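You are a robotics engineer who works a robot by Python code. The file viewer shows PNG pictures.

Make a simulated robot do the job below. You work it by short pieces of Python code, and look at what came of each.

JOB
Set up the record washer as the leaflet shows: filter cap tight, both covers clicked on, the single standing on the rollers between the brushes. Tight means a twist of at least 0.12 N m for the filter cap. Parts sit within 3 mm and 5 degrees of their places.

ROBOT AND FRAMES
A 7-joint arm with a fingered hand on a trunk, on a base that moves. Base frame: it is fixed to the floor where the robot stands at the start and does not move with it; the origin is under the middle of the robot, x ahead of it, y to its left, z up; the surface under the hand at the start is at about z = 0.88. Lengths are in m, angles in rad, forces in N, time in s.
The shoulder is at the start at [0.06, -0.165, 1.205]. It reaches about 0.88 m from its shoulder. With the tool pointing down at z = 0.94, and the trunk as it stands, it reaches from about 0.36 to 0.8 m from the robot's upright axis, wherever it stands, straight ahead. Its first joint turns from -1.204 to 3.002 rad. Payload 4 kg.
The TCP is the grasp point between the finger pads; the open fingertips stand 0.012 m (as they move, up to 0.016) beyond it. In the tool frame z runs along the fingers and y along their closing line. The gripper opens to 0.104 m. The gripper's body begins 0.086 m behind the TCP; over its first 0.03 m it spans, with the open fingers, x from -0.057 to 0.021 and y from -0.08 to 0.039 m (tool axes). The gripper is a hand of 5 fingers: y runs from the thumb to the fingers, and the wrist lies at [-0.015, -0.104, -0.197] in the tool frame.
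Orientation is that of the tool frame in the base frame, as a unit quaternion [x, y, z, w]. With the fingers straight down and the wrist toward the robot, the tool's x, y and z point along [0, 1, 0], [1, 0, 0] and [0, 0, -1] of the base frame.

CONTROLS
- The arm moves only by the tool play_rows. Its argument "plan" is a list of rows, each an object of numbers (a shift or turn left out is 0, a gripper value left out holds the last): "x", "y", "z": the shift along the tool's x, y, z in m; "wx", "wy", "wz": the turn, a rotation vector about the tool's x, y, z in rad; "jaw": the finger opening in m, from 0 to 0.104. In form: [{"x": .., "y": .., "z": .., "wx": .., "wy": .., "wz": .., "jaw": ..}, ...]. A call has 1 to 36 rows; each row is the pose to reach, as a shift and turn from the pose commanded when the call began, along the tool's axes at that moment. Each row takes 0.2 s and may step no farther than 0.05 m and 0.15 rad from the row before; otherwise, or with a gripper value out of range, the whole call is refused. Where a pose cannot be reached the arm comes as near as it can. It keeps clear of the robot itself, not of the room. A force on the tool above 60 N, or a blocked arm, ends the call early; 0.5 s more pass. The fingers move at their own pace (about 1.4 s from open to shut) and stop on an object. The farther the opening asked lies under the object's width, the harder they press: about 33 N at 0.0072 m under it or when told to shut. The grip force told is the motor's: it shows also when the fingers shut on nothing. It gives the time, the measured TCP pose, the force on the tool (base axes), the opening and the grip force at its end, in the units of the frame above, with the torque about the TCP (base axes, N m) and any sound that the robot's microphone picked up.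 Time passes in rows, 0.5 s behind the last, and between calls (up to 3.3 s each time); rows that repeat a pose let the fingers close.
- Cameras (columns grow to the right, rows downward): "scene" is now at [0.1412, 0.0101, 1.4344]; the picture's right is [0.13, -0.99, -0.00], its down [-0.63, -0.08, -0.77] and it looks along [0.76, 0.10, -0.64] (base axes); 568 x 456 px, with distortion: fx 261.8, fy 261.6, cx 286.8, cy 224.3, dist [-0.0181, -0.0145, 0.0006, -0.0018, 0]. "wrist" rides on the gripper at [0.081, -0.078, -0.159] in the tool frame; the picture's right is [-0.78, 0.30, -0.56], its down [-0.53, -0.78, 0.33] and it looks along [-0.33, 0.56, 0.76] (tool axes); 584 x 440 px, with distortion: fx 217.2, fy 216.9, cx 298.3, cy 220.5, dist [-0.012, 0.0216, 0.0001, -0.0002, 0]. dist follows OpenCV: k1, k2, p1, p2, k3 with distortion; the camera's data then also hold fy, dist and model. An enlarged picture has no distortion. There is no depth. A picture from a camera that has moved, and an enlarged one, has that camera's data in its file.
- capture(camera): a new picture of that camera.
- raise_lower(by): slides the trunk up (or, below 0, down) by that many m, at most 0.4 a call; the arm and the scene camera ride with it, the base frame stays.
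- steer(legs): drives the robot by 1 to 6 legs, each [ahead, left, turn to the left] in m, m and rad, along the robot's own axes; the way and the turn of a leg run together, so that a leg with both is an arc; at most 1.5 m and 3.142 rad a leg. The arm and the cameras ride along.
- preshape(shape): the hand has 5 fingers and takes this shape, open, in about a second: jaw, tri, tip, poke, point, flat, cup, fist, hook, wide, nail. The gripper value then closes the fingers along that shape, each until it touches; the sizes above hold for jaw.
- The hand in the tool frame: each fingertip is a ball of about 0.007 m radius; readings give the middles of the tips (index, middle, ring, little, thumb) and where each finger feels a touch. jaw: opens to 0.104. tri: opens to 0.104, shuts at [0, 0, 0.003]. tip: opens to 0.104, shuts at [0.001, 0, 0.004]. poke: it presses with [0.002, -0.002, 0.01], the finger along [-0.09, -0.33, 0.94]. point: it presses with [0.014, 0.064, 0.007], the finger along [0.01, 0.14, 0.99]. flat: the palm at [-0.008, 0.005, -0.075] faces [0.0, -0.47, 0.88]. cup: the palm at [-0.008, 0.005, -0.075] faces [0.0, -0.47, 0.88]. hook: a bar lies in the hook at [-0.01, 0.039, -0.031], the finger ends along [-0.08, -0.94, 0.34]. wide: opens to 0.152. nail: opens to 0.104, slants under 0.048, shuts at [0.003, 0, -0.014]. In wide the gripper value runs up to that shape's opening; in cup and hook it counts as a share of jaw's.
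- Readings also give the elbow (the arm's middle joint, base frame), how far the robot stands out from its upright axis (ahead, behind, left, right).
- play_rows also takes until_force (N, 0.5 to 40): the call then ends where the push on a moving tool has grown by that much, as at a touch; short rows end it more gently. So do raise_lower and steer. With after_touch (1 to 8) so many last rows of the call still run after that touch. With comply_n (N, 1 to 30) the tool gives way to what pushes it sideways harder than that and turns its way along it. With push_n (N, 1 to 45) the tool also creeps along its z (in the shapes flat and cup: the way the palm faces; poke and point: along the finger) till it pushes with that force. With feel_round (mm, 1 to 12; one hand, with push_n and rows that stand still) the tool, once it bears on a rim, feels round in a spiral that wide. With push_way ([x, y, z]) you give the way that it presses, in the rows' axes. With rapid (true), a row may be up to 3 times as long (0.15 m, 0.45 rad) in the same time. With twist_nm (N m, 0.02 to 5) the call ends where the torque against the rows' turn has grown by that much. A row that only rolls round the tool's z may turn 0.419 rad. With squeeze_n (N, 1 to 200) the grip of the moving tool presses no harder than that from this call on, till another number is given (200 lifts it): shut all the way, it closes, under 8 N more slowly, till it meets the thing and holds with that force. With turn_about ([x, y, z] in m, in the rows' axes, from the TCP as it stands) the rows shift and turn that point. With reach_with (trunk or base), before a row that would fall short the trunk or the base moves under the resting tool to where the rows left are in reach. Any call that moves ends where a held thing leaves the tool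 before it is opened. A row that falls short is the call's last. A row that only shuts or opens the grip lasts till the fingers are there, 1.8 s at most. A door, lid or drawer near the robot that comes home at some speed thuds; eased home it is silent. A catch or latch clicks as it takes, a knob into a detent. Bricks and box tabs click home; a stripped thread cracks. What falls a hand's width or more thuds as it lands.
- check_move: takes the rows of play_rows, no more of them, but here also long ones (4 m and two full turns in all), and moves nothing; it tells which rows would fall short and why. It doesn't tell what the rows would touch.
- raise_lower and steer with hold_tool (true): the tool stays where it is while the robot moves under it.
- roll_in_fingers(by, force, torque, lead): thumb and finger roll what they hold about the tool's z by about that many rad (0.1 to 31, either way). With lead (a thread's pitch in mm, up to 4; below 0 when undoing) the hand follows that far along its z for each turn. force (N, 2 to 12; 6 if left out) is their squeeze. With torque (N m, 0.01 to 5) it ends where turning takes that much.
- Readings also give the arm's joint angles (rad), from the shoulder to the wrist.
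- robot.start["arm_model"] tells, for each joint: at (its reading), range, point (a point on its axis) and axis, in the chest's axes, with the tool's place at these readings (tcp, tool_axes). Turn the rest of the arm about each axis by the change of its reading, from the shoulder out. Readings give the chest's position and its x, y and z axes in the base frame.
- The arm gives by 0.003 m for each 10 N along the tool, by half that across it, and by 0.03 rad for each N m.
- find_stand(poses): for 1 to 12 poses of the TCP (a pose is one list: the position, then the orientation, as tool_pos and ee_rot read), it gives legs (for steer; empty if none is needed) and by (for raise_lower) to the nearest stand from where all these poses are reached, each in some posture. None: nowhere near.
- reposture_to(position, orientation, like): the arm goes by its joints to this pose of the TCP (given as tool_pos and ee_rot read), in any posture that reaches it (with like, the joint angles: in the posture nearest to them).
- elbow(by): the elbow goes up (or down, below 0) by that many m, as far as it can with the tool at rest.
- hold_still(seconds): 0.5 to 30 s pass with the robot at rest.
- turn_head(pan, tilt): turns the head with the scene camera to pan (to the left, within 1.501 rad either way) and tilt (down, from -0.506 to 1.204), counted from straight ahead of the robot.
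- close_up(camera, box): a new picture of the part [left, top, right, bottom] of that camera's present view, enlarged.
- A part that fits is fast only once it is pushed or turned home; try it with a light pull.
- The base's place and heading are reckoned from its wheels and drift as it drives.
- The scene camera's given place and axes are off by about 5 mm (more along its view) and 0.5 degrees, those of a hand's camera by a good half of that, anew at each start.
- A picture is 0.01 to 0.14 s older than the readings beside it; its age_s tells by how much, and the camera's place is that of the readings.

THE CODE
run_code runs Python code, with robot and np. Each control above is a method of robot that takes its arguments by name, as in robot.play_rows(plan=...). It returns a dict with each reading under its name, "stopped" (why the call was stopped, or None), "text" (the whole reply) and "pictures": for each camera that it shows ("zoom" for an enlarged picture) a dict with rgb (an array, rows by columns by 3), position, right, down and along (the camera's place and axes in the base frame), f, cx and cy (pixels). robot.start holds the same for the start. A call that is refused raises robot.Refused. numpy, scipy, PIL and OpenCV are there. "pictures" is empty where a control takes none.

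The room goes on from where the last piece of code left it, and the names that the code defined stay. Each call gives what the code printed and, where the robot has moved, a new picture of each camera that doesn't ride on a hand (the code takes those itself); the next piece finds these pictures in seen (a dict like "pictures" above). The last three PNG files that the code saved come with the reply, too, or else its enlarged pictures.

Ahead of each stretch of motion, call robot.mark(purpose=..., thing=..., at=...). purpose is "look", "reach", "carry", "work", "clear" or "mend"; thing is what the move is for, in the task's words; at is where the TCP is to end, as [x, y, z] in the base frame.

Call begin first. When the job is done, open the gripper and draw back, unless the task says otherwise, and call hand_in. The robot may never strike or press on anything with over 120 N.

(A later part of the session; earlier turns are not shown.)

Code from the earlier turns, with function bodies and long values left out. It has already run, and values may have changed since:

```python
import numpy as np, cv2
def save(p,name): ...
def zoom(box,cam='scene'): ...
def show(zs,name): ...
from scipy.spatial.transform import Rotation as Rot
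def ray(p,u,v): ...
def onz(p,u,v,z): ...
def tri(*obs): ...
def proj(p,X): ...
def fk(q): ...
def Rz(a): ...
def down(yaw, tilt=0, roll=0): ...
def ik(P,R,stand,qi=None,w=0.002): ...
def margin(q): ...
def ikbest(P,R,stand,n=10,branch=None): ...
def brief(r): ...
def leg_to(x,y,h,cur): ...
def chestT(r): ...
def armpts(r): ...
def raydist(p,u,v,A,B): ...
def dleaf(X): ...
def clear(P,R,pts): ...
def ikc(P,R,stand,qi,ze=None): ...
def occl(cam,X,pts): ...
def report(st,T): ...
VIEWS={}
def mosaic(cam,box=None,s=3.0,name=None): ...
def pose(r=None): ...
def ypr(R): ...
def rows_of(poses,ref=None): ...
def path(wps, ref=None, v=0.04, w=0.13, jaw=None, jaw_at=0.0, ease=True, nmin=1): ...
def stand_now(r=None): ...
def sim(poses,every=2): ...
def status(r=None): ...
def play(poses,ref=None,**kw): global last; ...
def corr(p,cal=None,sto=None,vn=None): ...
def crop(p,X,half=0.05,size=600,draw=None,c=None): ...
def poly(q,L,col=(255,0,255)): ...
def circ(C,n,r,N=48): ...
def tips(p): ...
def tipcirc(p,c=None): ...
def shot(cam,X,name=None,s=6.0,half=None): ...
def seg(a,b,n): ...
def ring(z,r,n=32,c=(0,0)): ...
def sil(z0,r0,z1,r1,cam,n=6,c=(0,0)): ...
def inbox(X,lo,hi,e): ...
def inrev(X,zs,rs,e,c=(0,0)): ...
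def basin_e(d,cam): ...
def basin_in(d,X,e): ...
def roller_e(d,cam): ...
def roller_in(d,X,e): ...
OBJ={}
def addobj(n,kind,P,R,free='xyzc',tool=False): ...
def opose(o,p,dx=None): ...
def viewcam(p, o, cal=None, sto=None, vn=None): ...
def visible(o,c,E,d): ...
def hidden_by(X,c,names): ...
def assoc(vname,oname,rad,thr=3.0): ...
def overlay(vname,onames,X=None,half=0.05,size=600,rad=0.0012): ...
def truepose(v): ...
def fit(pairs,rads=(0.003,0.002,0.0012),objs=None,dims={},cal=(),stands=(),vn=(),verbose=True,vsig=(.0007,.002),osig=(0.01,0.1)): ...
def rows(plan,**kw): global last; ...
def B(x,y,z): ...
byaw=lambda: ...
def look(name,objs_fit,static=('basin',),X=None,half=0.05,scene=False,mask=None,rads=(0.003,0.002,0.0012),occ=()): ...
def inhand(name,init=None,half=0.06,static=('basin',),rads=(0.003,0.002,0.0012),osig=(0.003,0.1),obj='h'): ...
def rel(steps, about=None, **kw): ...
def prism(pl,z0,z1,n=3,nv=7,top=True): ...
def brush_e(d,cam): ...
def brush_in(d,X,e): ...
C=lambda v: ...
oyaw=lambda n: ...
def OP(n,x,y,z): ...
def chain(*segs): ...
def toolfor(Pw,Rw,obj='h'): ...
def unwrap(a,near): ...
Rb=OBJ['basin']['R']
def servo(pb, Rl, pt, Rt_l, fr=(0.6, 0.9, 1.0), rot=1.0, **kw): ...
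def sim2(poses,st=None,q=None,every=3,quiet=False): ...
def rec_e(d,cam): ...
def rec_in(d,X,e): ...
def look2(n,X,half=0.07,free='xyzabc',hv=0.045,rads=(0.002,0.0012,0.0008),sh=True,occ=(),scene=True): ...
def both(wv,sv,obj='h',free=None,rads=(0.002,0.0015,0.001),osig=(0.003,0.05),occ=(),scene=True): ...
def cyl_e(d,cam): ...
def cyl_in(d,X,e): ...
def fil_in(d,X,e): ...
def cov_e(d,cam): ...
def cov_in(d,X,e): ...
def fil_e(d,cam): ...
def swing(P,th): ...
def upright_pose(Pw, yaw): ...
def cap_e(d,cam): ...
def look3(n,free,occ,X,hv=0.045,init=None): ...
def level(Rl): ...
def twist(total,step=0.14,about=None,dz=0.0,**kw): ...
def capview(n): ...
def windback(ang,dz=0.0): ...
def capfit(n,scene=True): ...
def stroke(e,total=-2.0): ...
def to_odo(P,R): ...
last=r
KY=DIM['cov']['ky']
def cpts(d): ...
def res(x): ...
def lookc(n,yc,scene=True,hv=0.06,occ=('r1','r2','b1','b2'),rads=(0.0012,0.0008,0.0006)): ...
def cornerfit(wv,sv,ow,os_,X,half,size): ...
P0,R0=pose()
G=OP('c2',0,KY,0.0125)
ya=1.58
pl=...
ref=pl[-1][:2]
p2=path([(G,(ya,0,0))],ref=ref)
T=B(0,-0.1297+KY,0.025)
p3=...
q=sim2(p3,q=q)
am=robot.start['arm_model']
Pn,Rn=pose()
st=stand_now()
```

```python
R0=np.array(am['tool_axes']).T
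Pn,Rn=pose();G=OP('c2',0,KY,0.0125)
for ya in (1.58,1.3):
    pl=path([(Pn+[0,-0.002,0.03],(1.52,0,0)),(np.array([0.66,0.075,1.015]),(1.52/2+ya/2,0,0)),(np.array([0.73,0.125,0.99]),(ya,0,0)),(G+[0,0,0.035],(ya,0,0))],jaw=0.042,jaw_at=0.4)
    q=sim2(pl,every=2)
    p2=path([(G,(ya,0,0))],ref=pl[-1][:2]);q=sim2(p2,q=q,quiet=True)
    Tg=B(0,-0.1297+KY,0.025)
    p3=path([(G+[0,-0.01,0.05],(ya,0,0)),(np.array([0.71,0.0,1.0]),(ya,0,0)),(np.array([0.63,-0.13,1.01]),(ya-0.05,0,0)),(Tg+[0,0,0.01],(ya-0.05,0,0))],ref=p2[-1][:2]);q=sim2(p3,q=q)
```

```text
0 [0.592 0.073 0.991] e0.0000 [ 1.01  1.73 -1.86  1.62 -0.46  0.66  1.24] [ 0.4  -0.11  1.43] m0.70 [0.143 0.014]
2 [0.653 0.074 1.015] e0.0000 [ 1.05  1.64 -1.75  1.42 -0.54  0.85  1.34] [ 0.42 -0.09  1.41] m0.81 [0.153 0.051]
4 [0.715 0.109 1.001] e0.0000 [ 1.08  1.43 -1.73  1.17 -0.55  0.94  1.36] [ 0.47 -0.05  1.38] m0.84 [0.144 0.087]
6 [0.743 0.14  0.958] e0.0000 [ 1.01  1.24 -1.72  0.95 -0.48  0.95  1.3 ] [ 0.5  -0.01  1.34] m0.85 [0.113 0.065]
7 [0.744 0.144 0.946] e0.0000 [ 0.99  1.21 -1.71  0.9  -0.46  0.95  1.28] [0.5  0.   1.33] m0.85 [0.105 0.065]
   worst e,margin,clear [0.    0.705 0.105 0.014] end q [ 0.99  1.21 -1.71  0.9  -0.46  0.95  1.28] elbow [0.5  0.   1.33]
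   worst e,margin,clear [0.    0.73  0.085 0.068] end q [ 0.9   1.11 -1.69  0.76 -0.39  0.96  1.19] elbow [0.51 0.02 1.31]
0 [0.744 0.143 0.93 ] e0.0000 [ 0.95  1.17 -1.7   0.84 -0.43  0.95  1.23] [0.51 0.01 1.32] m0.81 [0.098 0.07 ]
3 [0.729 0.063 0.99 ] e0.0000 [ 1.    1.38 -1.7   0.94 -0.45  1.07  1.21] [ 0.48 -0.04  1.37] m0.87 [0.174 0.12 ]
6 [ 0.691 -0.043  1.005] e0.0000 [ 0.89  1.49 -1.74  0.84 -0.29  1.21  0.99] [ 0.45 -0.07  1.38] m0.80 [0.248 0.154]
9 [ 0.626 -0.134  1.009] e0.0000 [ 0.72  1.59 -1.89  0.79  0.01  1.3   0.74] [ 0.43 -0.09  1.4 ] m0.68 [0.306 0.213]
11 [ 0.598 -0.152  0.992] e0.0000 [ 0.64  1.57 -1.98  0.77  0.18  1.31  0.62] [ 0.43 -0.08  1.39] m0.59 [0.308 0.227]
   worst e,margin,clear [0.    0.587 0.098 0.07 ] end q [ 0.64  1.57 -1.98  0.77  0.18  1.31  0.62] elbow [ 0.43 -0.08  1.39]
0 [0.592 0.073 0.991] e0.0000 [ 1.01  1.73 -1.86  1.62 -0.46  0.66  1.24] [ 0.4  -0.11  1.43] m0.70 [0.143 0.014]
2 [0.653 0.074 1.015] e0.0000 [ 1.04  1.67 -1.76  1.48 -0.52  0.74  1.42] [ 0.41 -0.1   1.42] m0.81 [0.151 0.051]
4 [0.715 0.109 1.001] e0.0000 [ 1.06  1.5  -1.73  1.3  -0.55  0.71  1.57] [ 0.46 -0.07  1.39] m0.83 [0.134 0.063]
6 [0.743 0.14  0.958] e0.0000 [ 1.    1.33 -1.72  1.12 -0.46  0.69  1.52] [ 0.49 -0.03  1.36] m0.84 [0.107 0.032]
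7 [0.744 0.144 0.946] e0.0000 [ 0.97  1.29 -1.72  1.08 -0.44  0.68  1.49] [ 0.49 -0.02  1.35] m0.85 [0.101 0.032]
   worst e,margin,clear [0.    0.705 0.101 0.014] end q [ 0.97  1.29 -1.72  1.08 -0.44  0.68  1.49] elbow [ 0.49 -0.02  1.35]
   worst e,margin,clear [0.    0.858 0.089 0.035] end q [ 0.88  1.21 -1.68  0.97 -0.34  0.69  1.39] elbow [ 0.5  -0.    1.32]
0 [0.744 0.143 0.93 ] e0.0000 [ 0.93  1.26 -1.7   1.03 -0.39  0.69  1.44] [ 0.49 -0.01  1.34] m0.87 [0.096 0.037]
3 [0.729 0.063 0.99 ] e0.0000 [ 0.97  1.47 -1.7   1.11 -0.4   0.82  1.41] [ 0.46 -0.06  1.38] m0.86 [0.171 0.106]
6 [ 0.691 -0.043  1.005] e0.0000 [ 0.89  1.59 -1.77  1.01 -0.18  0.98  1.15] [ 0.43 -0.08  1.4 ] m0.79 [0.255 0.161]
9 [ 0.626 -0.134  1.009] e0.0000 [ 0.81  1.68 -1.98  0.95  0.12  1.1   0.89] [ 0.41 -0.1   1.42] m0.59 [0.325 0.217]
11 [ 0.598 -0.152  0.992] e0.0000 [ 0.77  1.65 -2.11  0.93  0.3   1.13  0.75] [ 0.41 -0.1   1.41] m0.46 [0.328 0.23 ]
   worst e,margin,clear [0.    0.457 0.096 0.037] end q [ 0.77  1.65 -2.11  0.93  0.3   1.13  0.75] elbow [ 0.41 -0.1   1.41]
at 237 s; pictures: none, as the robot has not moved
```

```python
addobj('c1','cov',B(0,0.1296,0.0035),Rb@Rz(np.pi),free='xyzc')
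ya=1.58
robot.mark(purpose='clear',thing='left cover',at=[float(v) for v in Pn+[0,0,0.03]])
r=rows([dict(jaw=0.031)])
Pn,Rn=pose()
pl=path([(Pn+[0,-0.002,0.03],(1.52,0,0)),(np.array([0.66,0.075,1.015]),(1.55,0,0)),(np.array([0.73,0.125,0.99]),(ya,0,0)),(G+[0,0,0.035],(ya,0,0))],jaw=0.042,jaw_at=0.4)
robot.mark(purpose='reach',thing='right cover',at=[float(v) for v in G])
r=play(pl)
m=shot('wrist',[OP('c2',0,0,0),OP('c2',0,0.08,0),last['tool_pos']],'w72',half=0.05)
fit([('w72','c2')],rads=(0.005,0.003,0.002,0.0012))
show([overlay('w72',['c2'],OP('c2',0,0.04,0),0.06,900)],'a.png')
```

```text
stop: None | t 239.5 P [0.5934 0.074  0.9736] ypr [ 1.517 -0.003 -0.02 ] F [-0.2, 0.0, 0.0] T [-0.01, 0.0, 0.04] gap 0.0297 grip 0.0
   q [1.014, 1.709, -1.908, 1.602, -0.408, 0.621, 1.169] elbow [0.404, -0.095, 1.4215] chest z 1.4119 clear [0.14  0.021]
    ['mean force: [-0.35, 0.32, -0.99]', "joints allow a turn about the tool's z of: [3.142, -4.189]"]
stop: None | t 241.7 P [0.7446 0.1448 0.9467] ypr [1.585 0.002 0.002] F [-0.7, 0.2, 0.1] T [0.0, 0.0, -0.04] gap 0.0396 grip 0.1
   q [1.004, 1.227, -1.723, 0.935, -0.464, 0.934, 1.276] elbow [0.4987, 0.0024, 1.3389] chest z 1.4134 clear [0.108 0.065]
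    ["joints allow a turn about the tool's z of: [0.873, -0.698]"]
w72/c2 n108 0.47
c2 P [0.7452 0.1241 0.8986] x [0.998 0.063 0.   ] z [0. 0. 1.] sd [0.0003 0.0003 0.0006 0.0037]
at 242 s; pictures: scene, a.png
```

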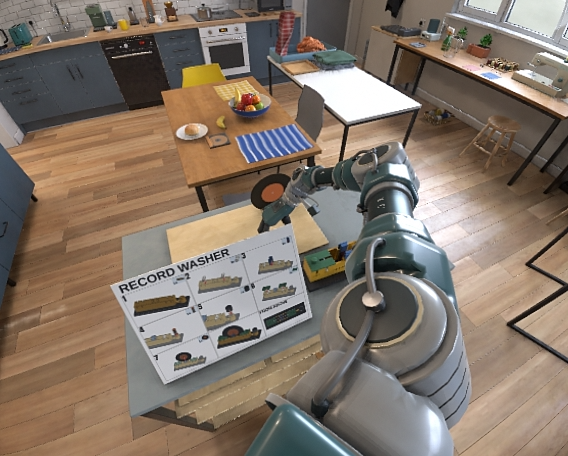

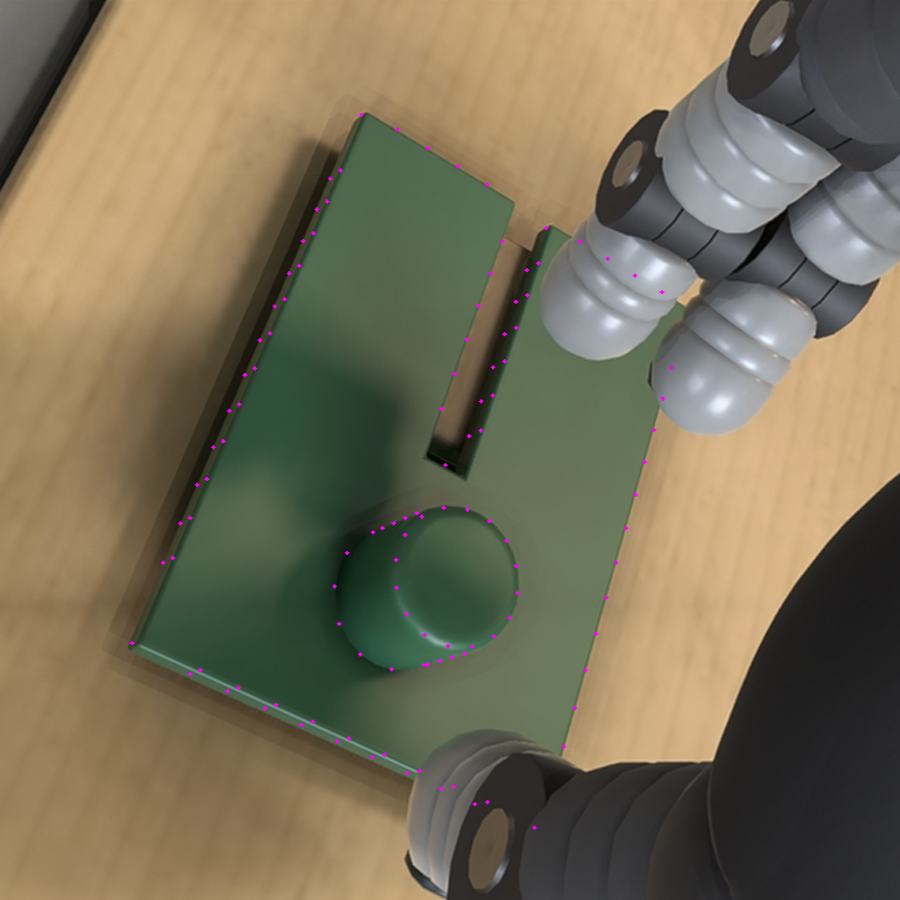

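```python
G=OP('c2',0,KY,0.0124)-down(ya)@np.array([-0.001,-0.001,0])
pl=path([(G,(ya,0,0))],ref=truepose('w72'),v=0.014)
r=play(pl,ref=truepose('w72'))
r=rows([dict(jaw=0.0)],squeeze_n=12)
m=shot('wrist',[OP('c2',0,0,0),OP('c2',0,0.08,0),last['tool_pos']],'w73',half=0.05)
fit([('w73','c2')],rads=(0.003,0.002,0.0012))
show([overlay('w73',['c2'],OP('c2',0,0.04,0),0.06,900)],'a.png')
Pt,Rt=truepose('w73');c=OBJ['c2'];addobj('h','cov',Rt.T@(c['P']-Pt),Rt.T@c['R'],free='xyzabc',tool=True);print(OBJ['h'])
```

```text
stop: None | t 243.6 P [0.7436 0.1481 0.9123] ypr [1.585 0.    0.002] F [-0.3, 0.1, 0.0] T [-0.01, -0.03, 0.03] gap 0.0396 grip 0.1
   q [0.918, 1.14, -1.696, 0.817, -0.401, 0.937, 1.199] elbow [0.5062, 0.0253, 1.3109] chest z 1.4134 clear [0.087 0.071]
    ["joints allow a turn about the tool's z of: [4.014, -0.524]"]
stop: None | t 245.1 P [0.7437 0.1481 0.9122] ypr [1.585 0.    0.002] F [0.9, 0.0, 0.6] T [-0.01, 0.02, 0.01] gap 0.0116 grip 8.5
   q [0.918, 1.14, -1.696, 0.817, -0.4, 0.937, 1.199] elbow [0.5062, 0.0253, 1.3109] chest z 1.4134 clear [0.087 0.071]
    ['mean force: [0.05, 0.0, 0.07]', 'touch: [[0.0039, 0.0059, 0.0044], [-0.0061, 0.0071, 0.0041], -, -, [0.0002, -0.0091, 0.0034]]', "joints allow a turn about the tool's z of: [4.014, -0.524]"]
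w73/c2 n95 1.10
c2 P [0.7461 0.1229 0.8986] x [0.997 0.08  0.   ] z [0. 0. 1.] sd [0.0003 0.0003 0.0005 0.0043]
{'kind': 'cov', 'P': array([-0.0028, -0.0203,  0.0135]), 'R': array([[-0.9974,  0.0722,  0.002 ],
       [ 0.0722,  0.9974,  0.    ],
       [-0.002 ,  0.0002, -1.    ]]), 'free': 'xyzabc', 'tool': True}
at 245 s; pictures: scene, a.png
```

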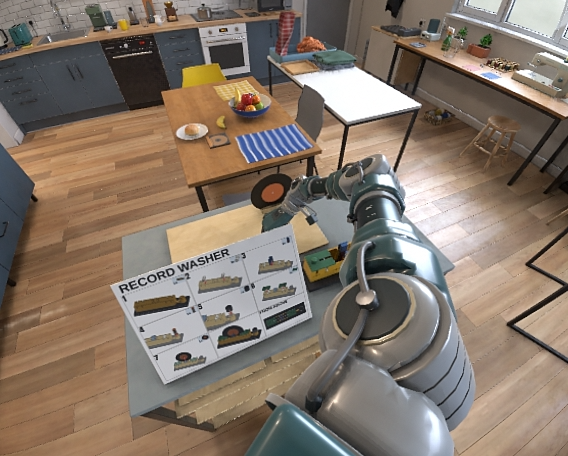

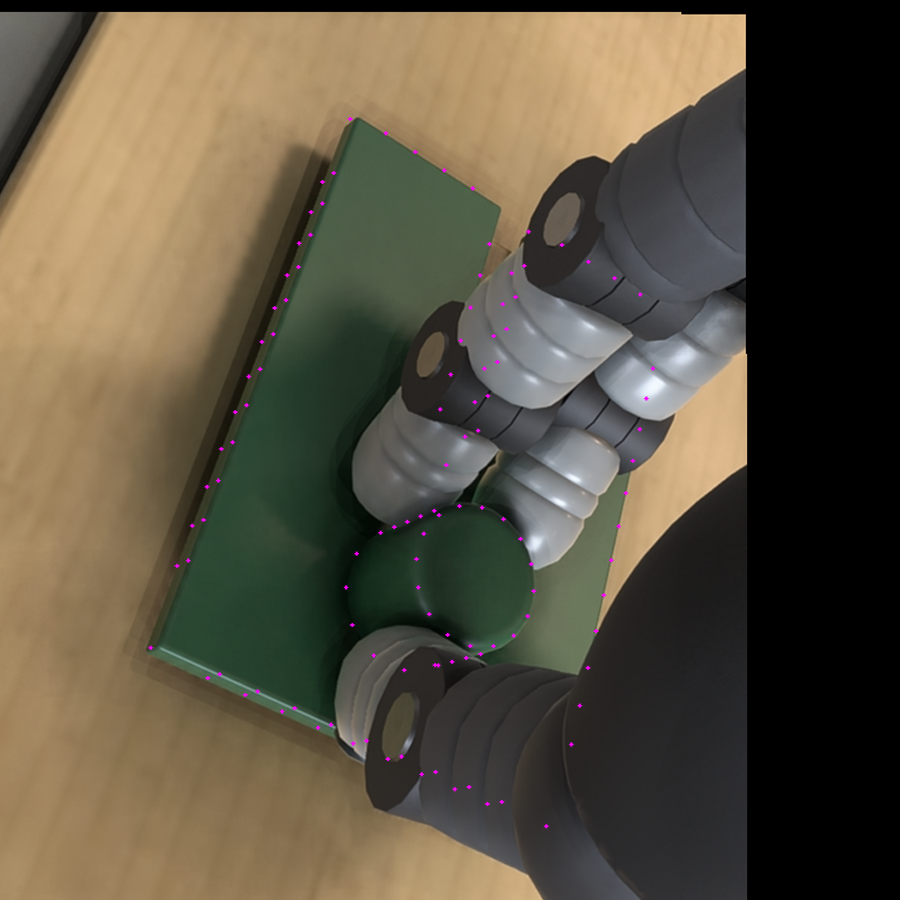

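```python
Pf,Rf=toolfor(B(0,-0.1297,0.021),Rb);af=ypr(Rf);print(Pf,af)
ref=truepose('w73');Pn=ref[0]
pl=path([(Pn+[0,-0.003,0.04],(1.585,0,0)),(np.array([0.725,0.03,0.995]),(1.57,0,0)),(np.array([0.68,-0.10,1.012]),(1.54,0,0)),(Pf+[0.012,0.002,0.018],tuple(af)),(Pf,tuple(af))],ref=ref,v=0.03)
sim2(pl,every=4)
robot.mark(purpose='carry',thing='right cover',at=[float(v) for v in Pf])
r=play(pl,ref=ref)
def shots(n,yc,occ=('r1','r2','b1','b2','c1')):
    wv,sv='w%s'%n,'s%s'%n;occ=list(occ)
    m=shot('wrist',[B(0,yc,0),B(0,yc*0.1,0),B(0,yc*2,-0.03),last['tool_pos']],wv,half=0.05);m['occ']=['h']+occ
    fit([(wv,'basin')],objs=[],vn=[wv],rads=(0.004,0.003,0.002,0.0012),vsig=(.0015,.002))
    fit([(wv,'h')],rads=(0.003,0.002,0.0012,0.0008),osig=(0.001,0.02))
    m=shot('scene',[B(0,yc*0.5,0)],sv,half=0.09);m['occ']=['h']+occ
    X=B(0,yc,0.005);show([overlay(wv,['basin','h'],X,0.075,900),overlay(sv,['basin','h'],X,0.075,900)],'a.png')
shots(74,-0.10)
```

```text
[ 0.5968 -0.1496  0.9912] [1.5148 0.     0.002 ]
0 [0.743 0.143 0.926] e0.0000 [ 0.94  1.17 -1.7   0.85 -0.41  0.94  1.22] [0.51 0.01 1.32] m0.81 [0.097 0.071]
4 [0.732 0.064 0.988] e0.0000 [ 0.99  1.38 -1.7   0.94 -0.44  1.06  1.2 ] [ 0.48 -0.04  1.37] m0.86 [0.173 0.122]
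8 [ 0.706 -0.045  1.007] e0.0000 [ 0.88  1.46 -1.73  0.76 -0.28  1.25  1.  ] [ 0.46 -0.06  1.37] m0.72 [0.242 0.163]
12 [ 0.64  -0.133  1.011] e0.0000 [ 0.67  1.55 -1.83  0.71  0.02  1.34  0.76] [ 0.44 -0.08  1.39] m0.67 [0.295 0.215]
15 [ 0.597 -0.15   0.991] e0.0000 [ 0.58  1.58 -1.93  0.8   0.19  1.29  0.61] [ 0.43 -0.08  1.4 ] m0.63 [0.308 0.225]
   worst e,margin,clear [0.    0.612 0.097 0.067] end q [ 0.58  1.58 -1.93  0.8   0.19  1.29  0.61] elbow [ 0.43 -0.08  1.4 ]
stop: None | t 249.5 P [ 0.5975 -0.1434  0.9905] ypr [1.523 0.002 0.   ] F [-0.3, -0.8, -0.1] T [0.0, 0.0, -0.01] gap 0.0101 grip 10.9
   q [0.52, 1.606, -1.833, 0.848, 0.155, 1.26, 0.623] elbow [0.4245, -0.0823, 1.404] chest z 1.4123 clear [0.312 0.219]
    ['touch: [[0.0052, 0.0052, 0.0034], [-0.0068, 0.0086, 0.0039], -, -, [-0.0015, -0.0085, 0.0031]]', "joints allow a turn about the tool's z of: [1.396, -6.109]"]
w74/basin n160 0.45
vn w74 [ 0.      0.0016  0.0002  0.0004 -0.0006  0.0012]
w74/h n86 0.94
h P [-0.0032 -0.0198  0.0117] x [-0.997  0.075  0.001] z [ 0.     0.011 -1.   ] sd [0.0003 0.0003 0.0006 0.0072 0.0086 0.0049]
at 249 s; pictures: scene, a.png
```

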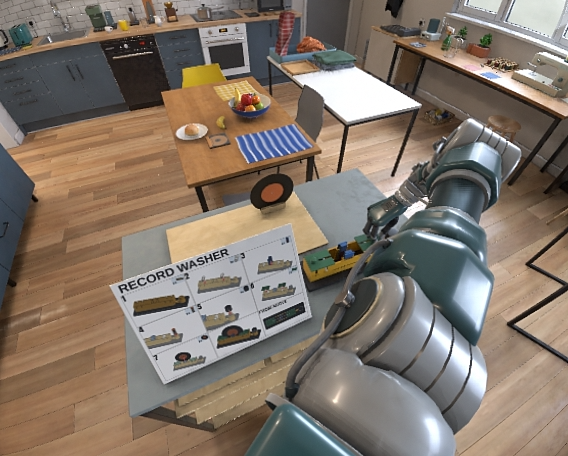

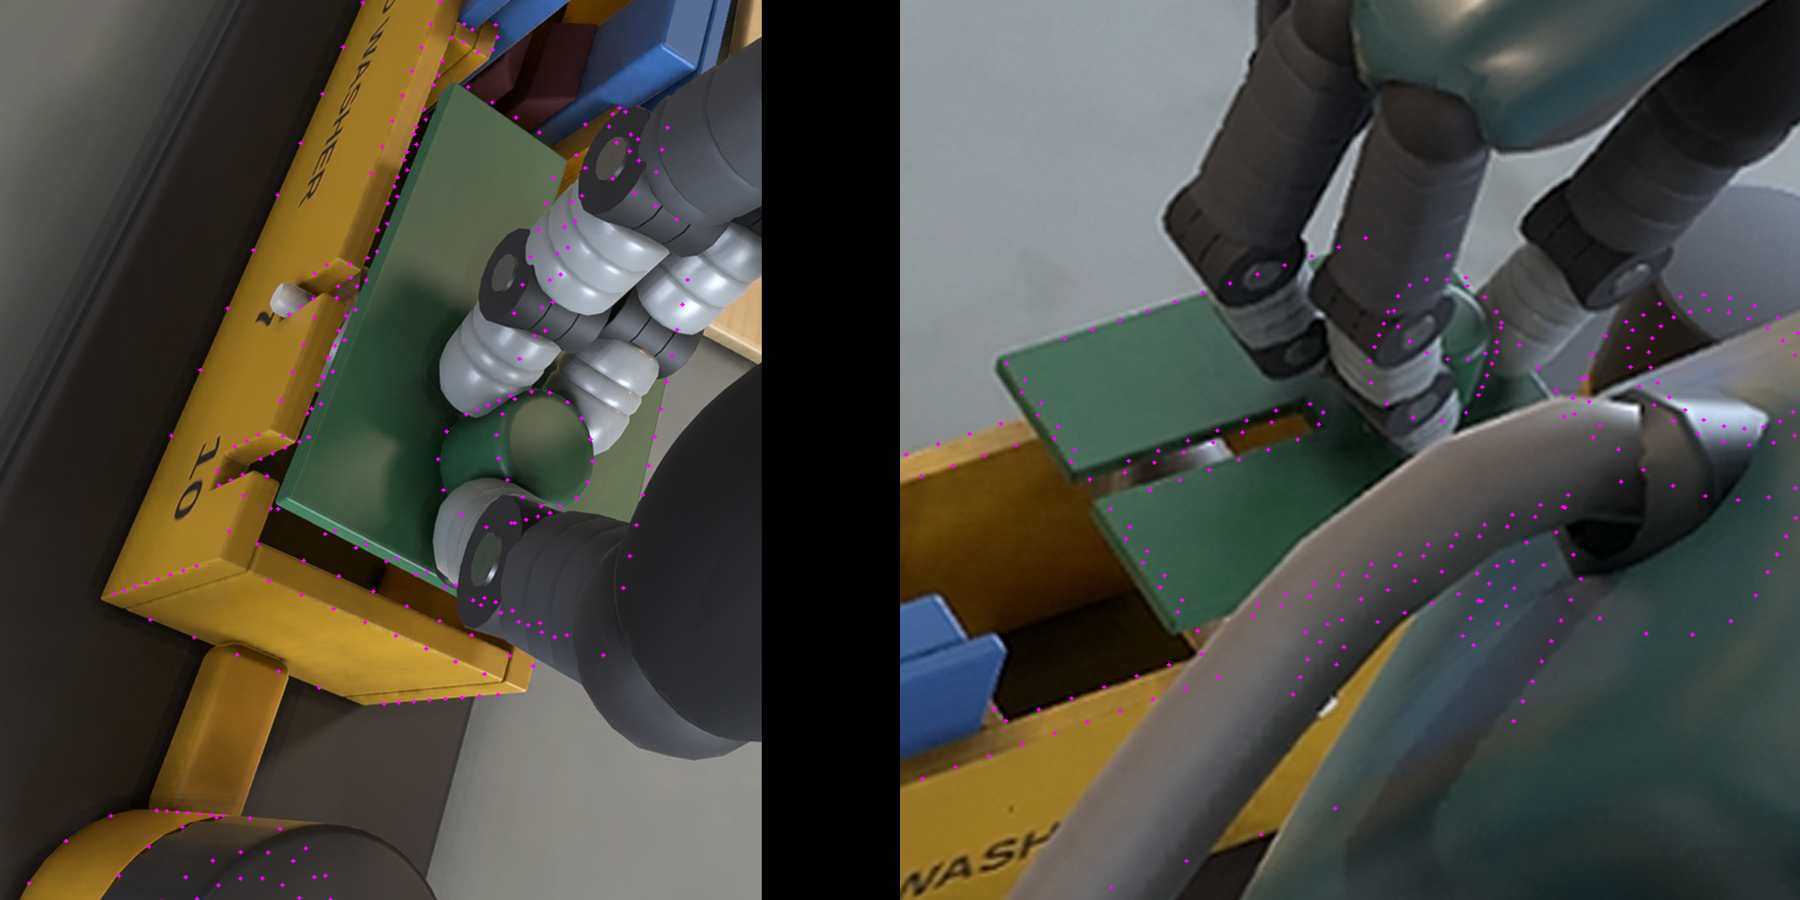

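```python
def cpts(d):
    w,l,t,sw,ky,kh=d
    return dict(no=(w,0,0),nob=(w,0,-t),ni=(w,l,0),nib=(w,l,-t),sn=(sw,l,0),snb=(sw,l,-t),sf=(-sw,l,0),sfb=(-sw,l,-t),fi=(-w,l,0),fib=(-w,l,-t),fo=(-w,0,0),fob=(-w,0,-t),k=(0,ky,kh))
X=B(0,-0.10,0.005)
def maskfrom(v,X,half,size,polys):
    p=VIEWS[v];q=crop(p,X,half,size);k=q['f']/p['f'];off=np.array([q['cx']-k*p['cx'],q['cy']-k*p['cy']])
    p['mask']=[((np.array(pg,float)-off)/k).tolist() for pg in polys]
maskfrom('s74',X,0.075,900,[[(100,900),(400,530),(550,440),(440,400),(360,380),(255,210),(360,0),(1500,0),(1500,900)]])
maskfrom('w74',X,0.075,900,[[(435,370),(475,260),(580,160),(600,100),(760,50),(900,50),(900,780),(600,760),(430,560),(435,490),(500,475),(600,520),(660,400),(540,380),(480,420)],[(0,900),(60,820),(280,810),(450,900)]])
fit([('s74','basin')],objs=[],vn=['s74'],rads=(0.003,0.002,0.0012),vsig=(.001,.003))
VIEWS['w74']['vn']=np.zeros(6);fit([('w74','basin')],objs=[],vn=['w74'],rads=(0.003,0.002,0.0012),vsig=(.0015,.002))
print(VIEWS['s74']['vn'])
show([crop(VIEWS['w74'],X,0.06,900),crop(VIEWS['s74'],X,0.06,900)],'a.png')
```

```text
s74/basin n96 0.19
vn s74 [-0.0001  0.0002  0.0001  0.0006 -0.0003  0.0003]
w74/basin n138 0.45
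vn w74 [ 0.      0.0015  0.0003  0.0006 -0.0006  0.0012]
[-0.0001  0.0002  0.0001  0.0006 -0.0003  0.0003]
at 249 s; pictures: a.png
```

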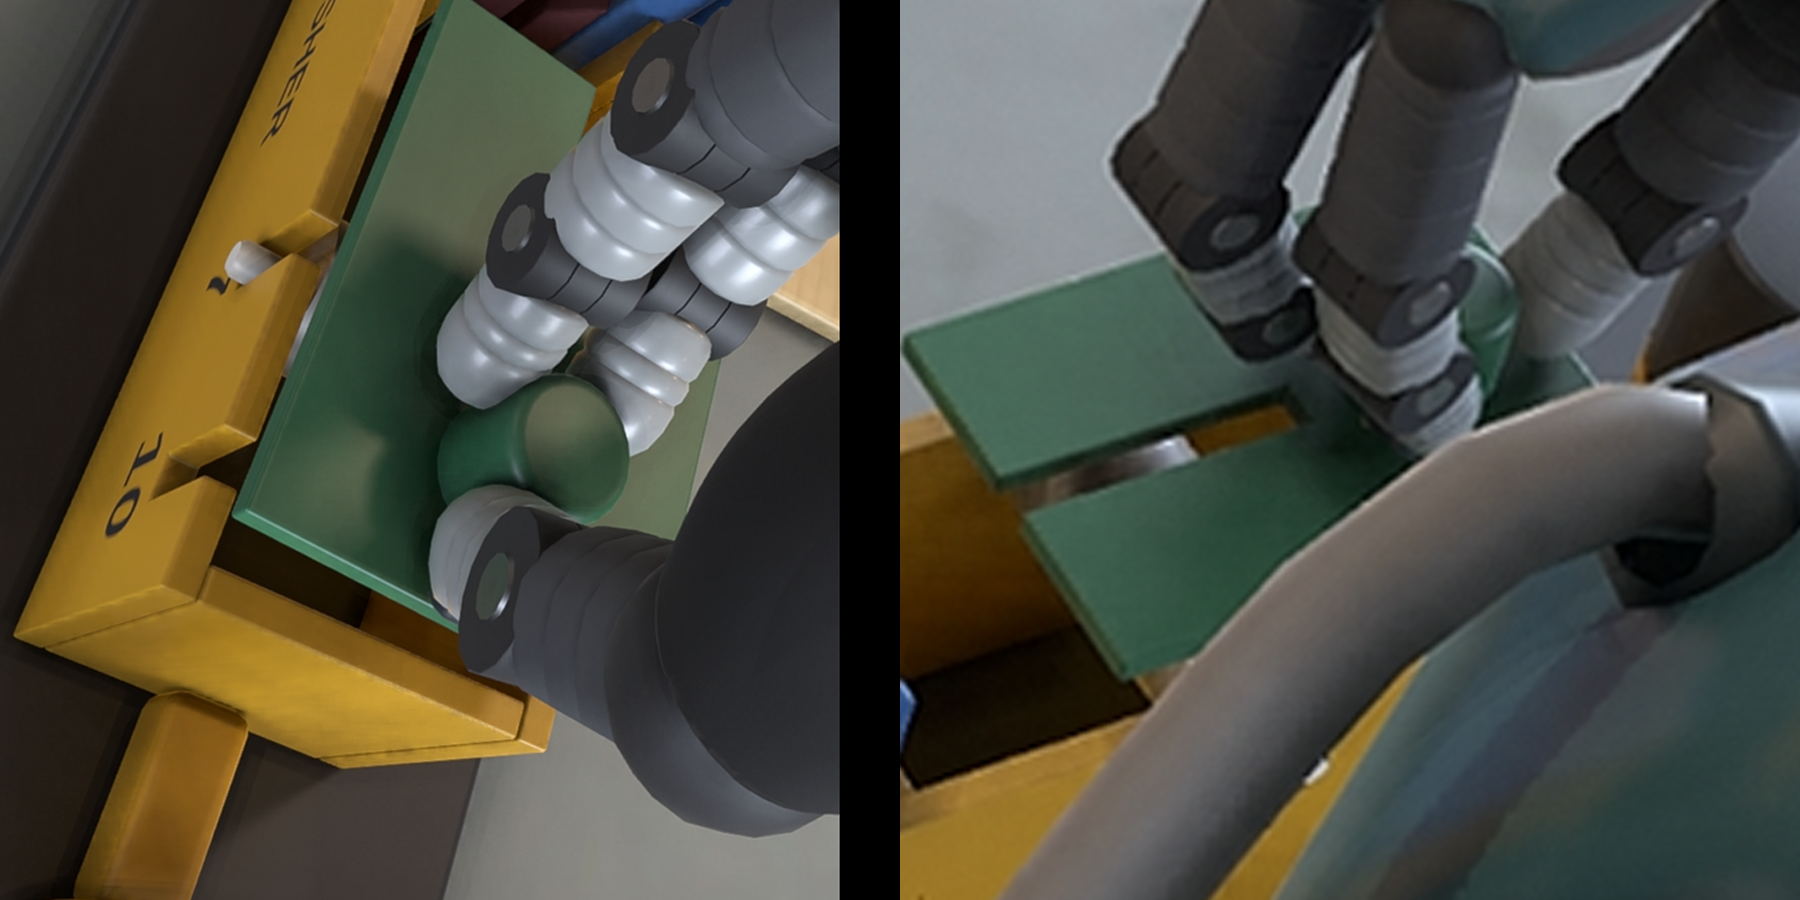

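```python
Pt,Rt=truepose('w74');h=OBJ['h'];addobj('tmp','cov',Pt+Rt@h['P'],Rt@h['R'],free='xyzabc')
cornerfit('w74','s74',dict(fo=(245,511),fob=(233,515),sf=(596,89),k=(577,442)),dict(ni=(6,337),nib=(8,353),sn=(98,476),snb=(100,491),sf=(124,513),fi=(224,666),fib=(225,681)),X,0.06,900)
pb,Rl=both('w74','s74',free='xyzabc',rads=(0.001,0.0008,0.0006),occ=('r1','r2','b1','b2','c1'),osig=(0.0007,0.015))
show([overlay('w74',['basin','tmp'],X,0.07,900),overlay('s74',['basin','tmp'],X,0.07,900)],'a.png')
```

```text
[ 0.9 -1.4  0.5 -0.5 -1.   0.3 -1.2  2.1 -0.2 -1.6 -2.7 -2.2  2.   0.8 -0.8  0.7  1.2  0.7  1.8 -0.2 -0.6 -0.3]
basin frame [-0.0012 -0.1256  0.0229] [ 0.9991 -0.0366 -0.022 ] [0.024  0.0545 0.9982] tool [-0.003  -0.0199  0.0112]
w74/tmp n55 0.64; w74/basin n133 0.37; s74/tmp n49 0.25; s74/basin n96 0.18
tmp P [ 0.5972 -0.1657  0.9785] x [ 0.999 -0.022 -0.025] z [0.026 0.041 0.999] sd [0.0003 0.0002 0.0004 0.0062 0.0089 0.0048]
vn w74 [ 0.      0.0016  0.0002  0.0004 -0.0009  0.0016]
vn s74 [-0.0002  0.0002  0.0002  0.0006 -0.0003  0.0002]
IN BASIN [-0.0012 -0.1253  0.0219] x [ 0.9989 -0.0388 -0.0248] z [0.0264 0.0408 0.9988] | in tool [-0.0029 -0.0197  0.0121]
at 249 s; pictures: a.png
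```

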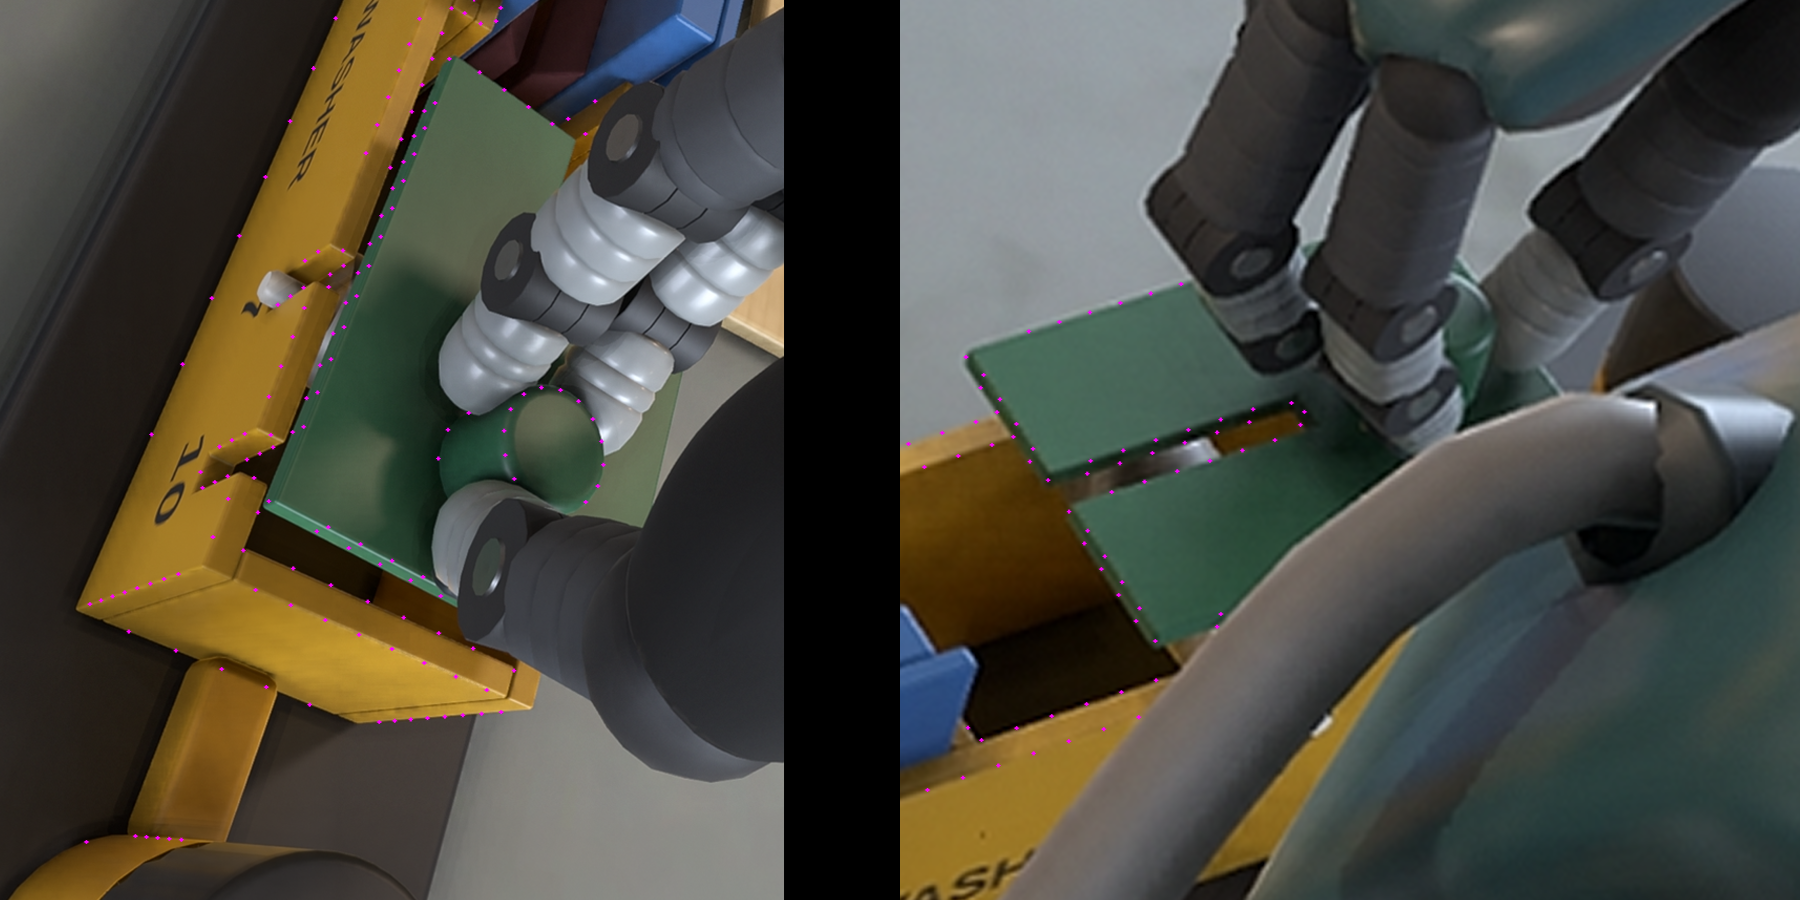

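```python
VIEWS['w74']['mask']=[]
maskfrom('w74',X,0.075,900,[[(435,370),(475,260),(580,160),(600,100),(760,50),(900,50),(900,780),(600,760),(430,560),(435,490),(500,475),(600,520),(660,500),(760,370),(690,372),(640,420),(600,450),(540,380),(480,420)],[(0,900),(60,820),(280,810),(450,900)]])
pb,Rl=both('w74','s74',free='xyzabc',rads=(0.0015,0.001,0.0008,0.0006),occ=('r1','r2','b1','b2','c1'),osig=(0.001,0.03))
show([overlay('w74',['basin','tmp'],X,0.07,900),overlay('s74',['basin','tmp'],X,0.07,900)],'a.png')
```

```text
w74/tmp n56 0.68; w74/basin n133 0.37; s74/tmp n48 0.26; s74/basin n96 0.17
tmp P [ 0.5973 -0.1657  0.9782] x [ 0.999 -0.021 -0.024] z [0.025 0.037 0.999] sd [0.0003 0.0002 0.0005 0.0073 0.0082 0.0051]
vn w74 [ 0.      0.0015  0.0002  0.0007 -0.0009  0.0016]
vn s74 [-0.0002  0.0002  0.0002  0.0005 -0.0003  0.0003]
IN BASIN [-0.001  -0.1253  0.0215] x [ 0.999  -0.0377 -0.0238] z [0.0252 0.0363 0.999 ] | in tool [-0.003  -0.0196  0.0125]
at 249 s; pictures: a.png
```

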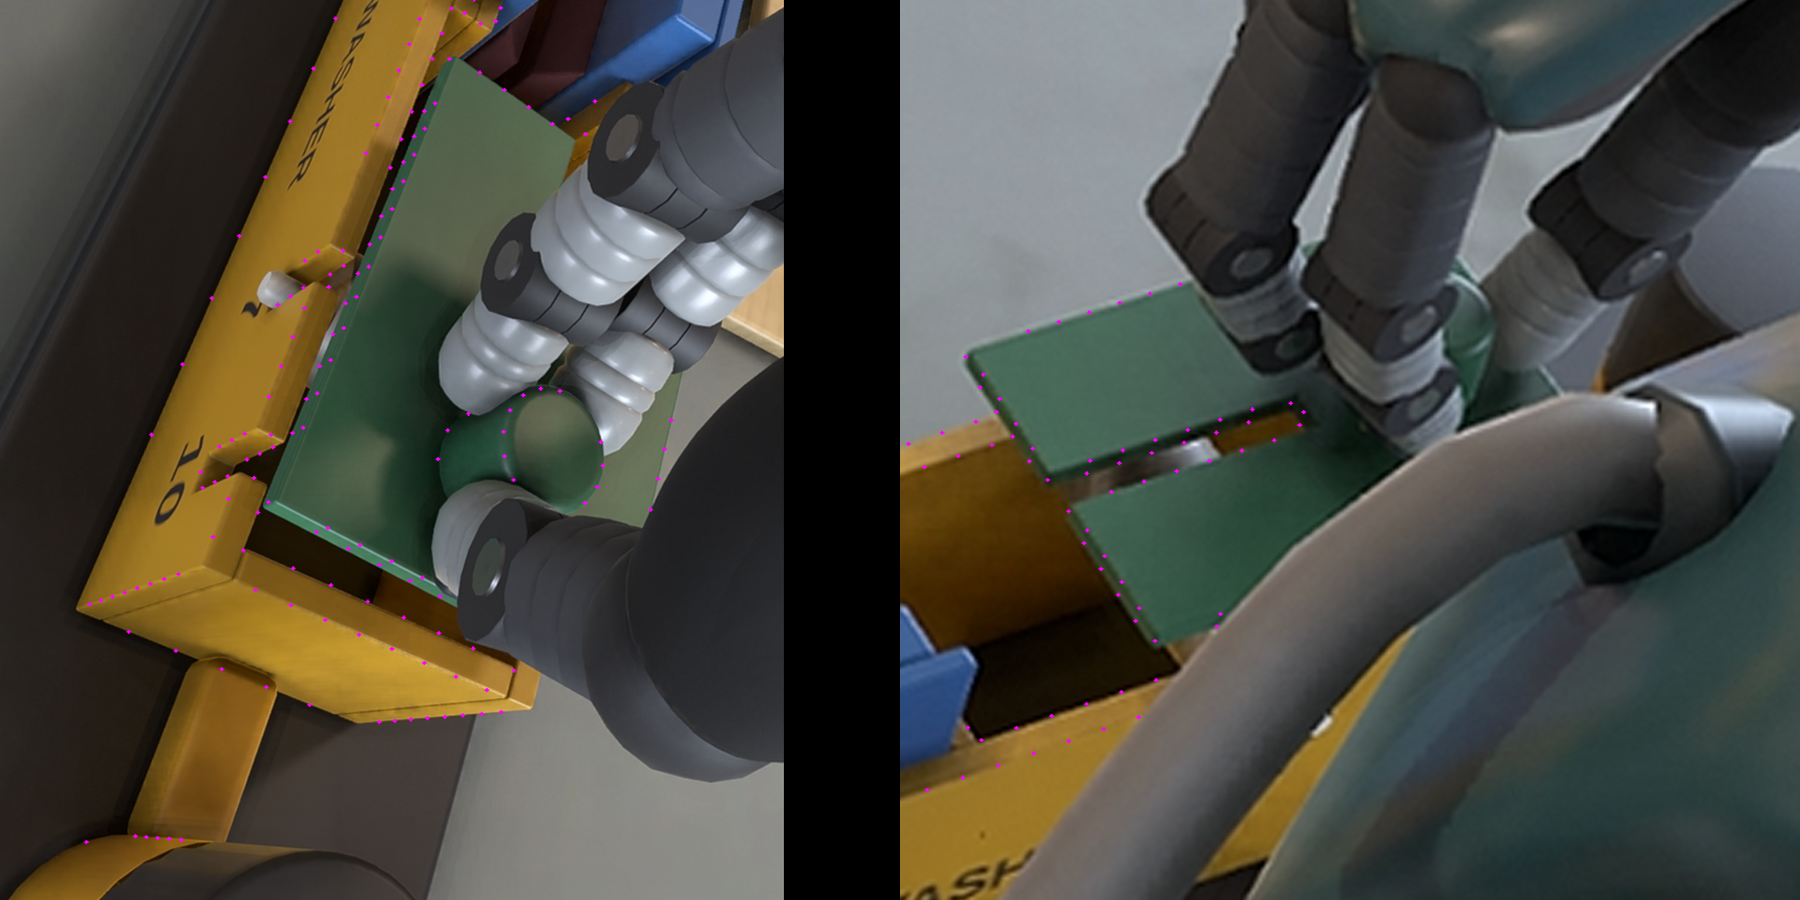

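```python
rv=Rot.from_matrix(Rl).as_rotvec();Rt_l=Rot.from_rotvec([rv[0]*0.3,rv[1]*0.3,0]).as_matrix()
robot.mark(purpose='carry',thing='right cover',at=[float(v) for v in B(0,-0.1112,0.0160)])
r=servo(pb,Rl,(0,-0.1297,0.0135),Rt_l,fr=(0.3,0.6,0.85,1.0))
def shots(n,yc,occ=('r1','r2','b1','b2','c1'),prev=74):
    wv,sv='w%s'%n,'s%s'%n;occ=list(occ);X=B(0,yc,0.005)
    m=shot('wrist',[B(0,yc,0),B(0,yc*0.1,0),B(0,yc*2,-0.03),last['tool_pos']],wv,half=0.05);m['occ']=['h']+occ
    m2=shot('scene',[B(0,yc*0.5,0)],sv,half=0.09);m2['occ']=['h']+occ
    maskfrom(sv,B(0,-0.10,0.005),0.075,900,[[(100,900),(400,530),(550,440),(440,400),(360,380),(255,210),(360,0),(1500,0),(1500,900)]])
    fit([(wv,'basin')],objs=[],vn=[wv],rads=(0.004,0.003,0.002,0.0012),vsig=(.0015,.002))
    fit([(sv,'basin')],objs=[],vn=[sv],rads=(0.003,0.002,0.0012),vsig=(.001,.003))
    Pt,Rt=truepose(wv);h=OBJ['h'];addobj('tmp','cov',Pt+Rt@h['P'],Rt@h['R'],free='xyzabc')
    show([overlay(wv,['basin','tmp'],X,0.07,900),overlay(sv,['basin','tmp'],X,0.07,900)],'a.png')
shots(75,-0.10)
```

```text
d [ 0.0011 -0.0043 -0.008 ] w [ 0.0261 -0.0165  0.0373]
stop: None | t 250.6 P [ 0.5988 -0.148   0.9827] ypr [ 1.555  0.024 -0.02 ] F [-0.5, -1.2, -0.6] T [0.01, 0.01, 0.03] gap 0.0101 grip 10.4
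   q [0.483, 1.546, -1.868, 0.744, 0.23, 1.337, 0.557] elbow [0.4338, -0.0764, 1.3869] chest z 1.4123 clear [0.301 0.225]
    ['touch: [[0.0053, 0.0048, 0.0044], [-0.0067, 0.008, 0.0046], -, -, [-0.0008, -0.008, 0.0036]]', "joints allow a turn about the tool's z of: [1.571, -6.283]"]
w75/basin n153 0.70
vn w75 [ 0.0009  0.0023  0.001   0.0003 -0.0014  0.0022]
s75/basin n91 0.19
vn s75 [-0.0001  0.0001  0.0001  0.0005 -0.0002  0.0004]
at 251 s; pictures: scene, a.png
```

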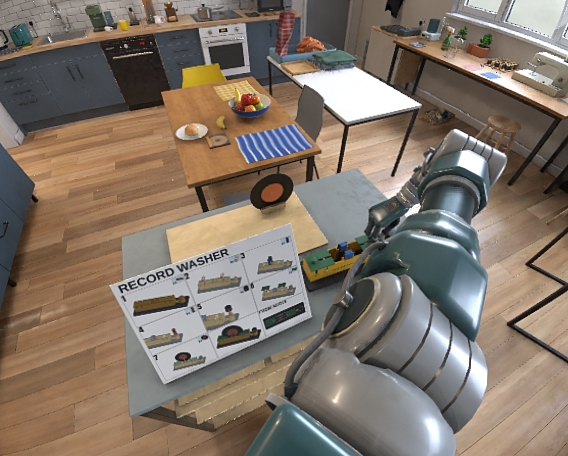

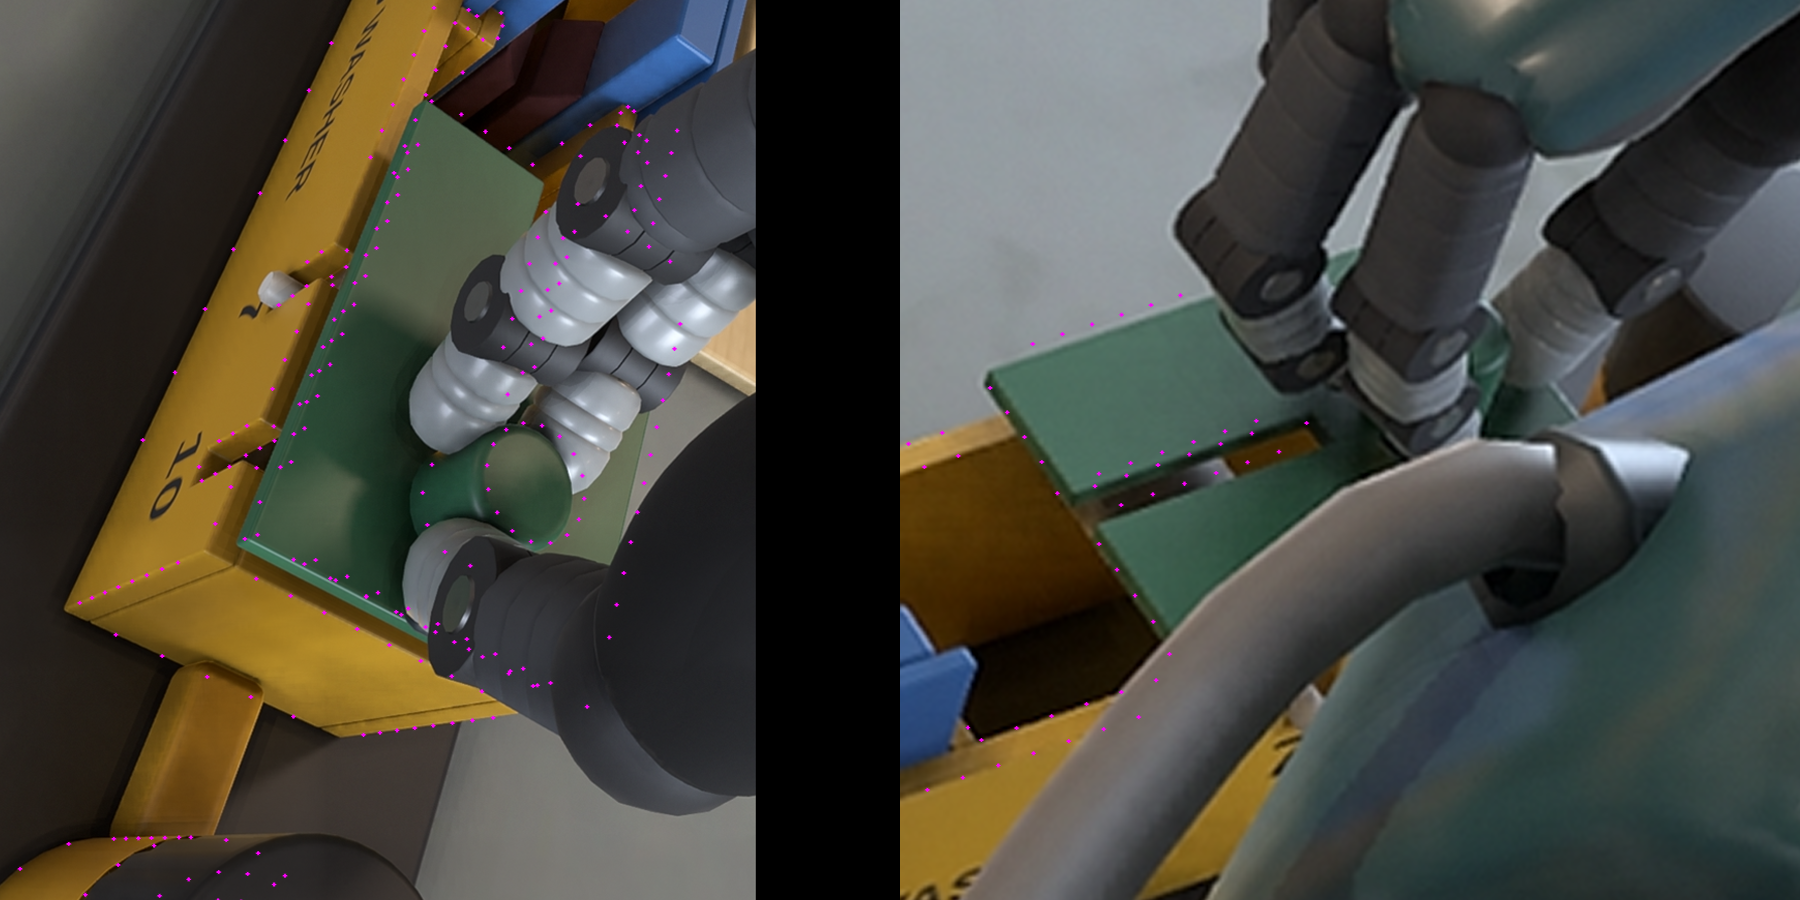

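```python
X=B(0,-0.10,0.005)
maskfrom('w75',X,0.07,900,[[(405,400),(450,300),(555,180),(580,125),(760,60),(900,50),(900,820),(600,790),(400,590),(405,530),(480,515),(600,560),(640,490),(760,390),(655,410),(600,470),(570,470),(510,415),(440,460)],[(0,900),(60,840),(280,830),(450,900)]])
VIEWS['w75']['vn']=VIEWS['w74']['vn'].copy()
fit([('w75','basin')],objs=[],vn=['w75'],rads=(0.003,0.002,0.0012),vsig=(.0015,.002))
show([crop(VIEWS['w75'],X,0.07,900),crop(VIEWS['s75'],X,0.07,900)],'a.png')
show([overlay('w75',['basin'],X,0.07,900)],'b.png')
```

```text
w75/basin n133 0.66
vn w75 [ 0.0009  0.0024  0.0008  0.0003 -0.0011  0.0016]
at 251 s; pictures: a.png, b.png
```

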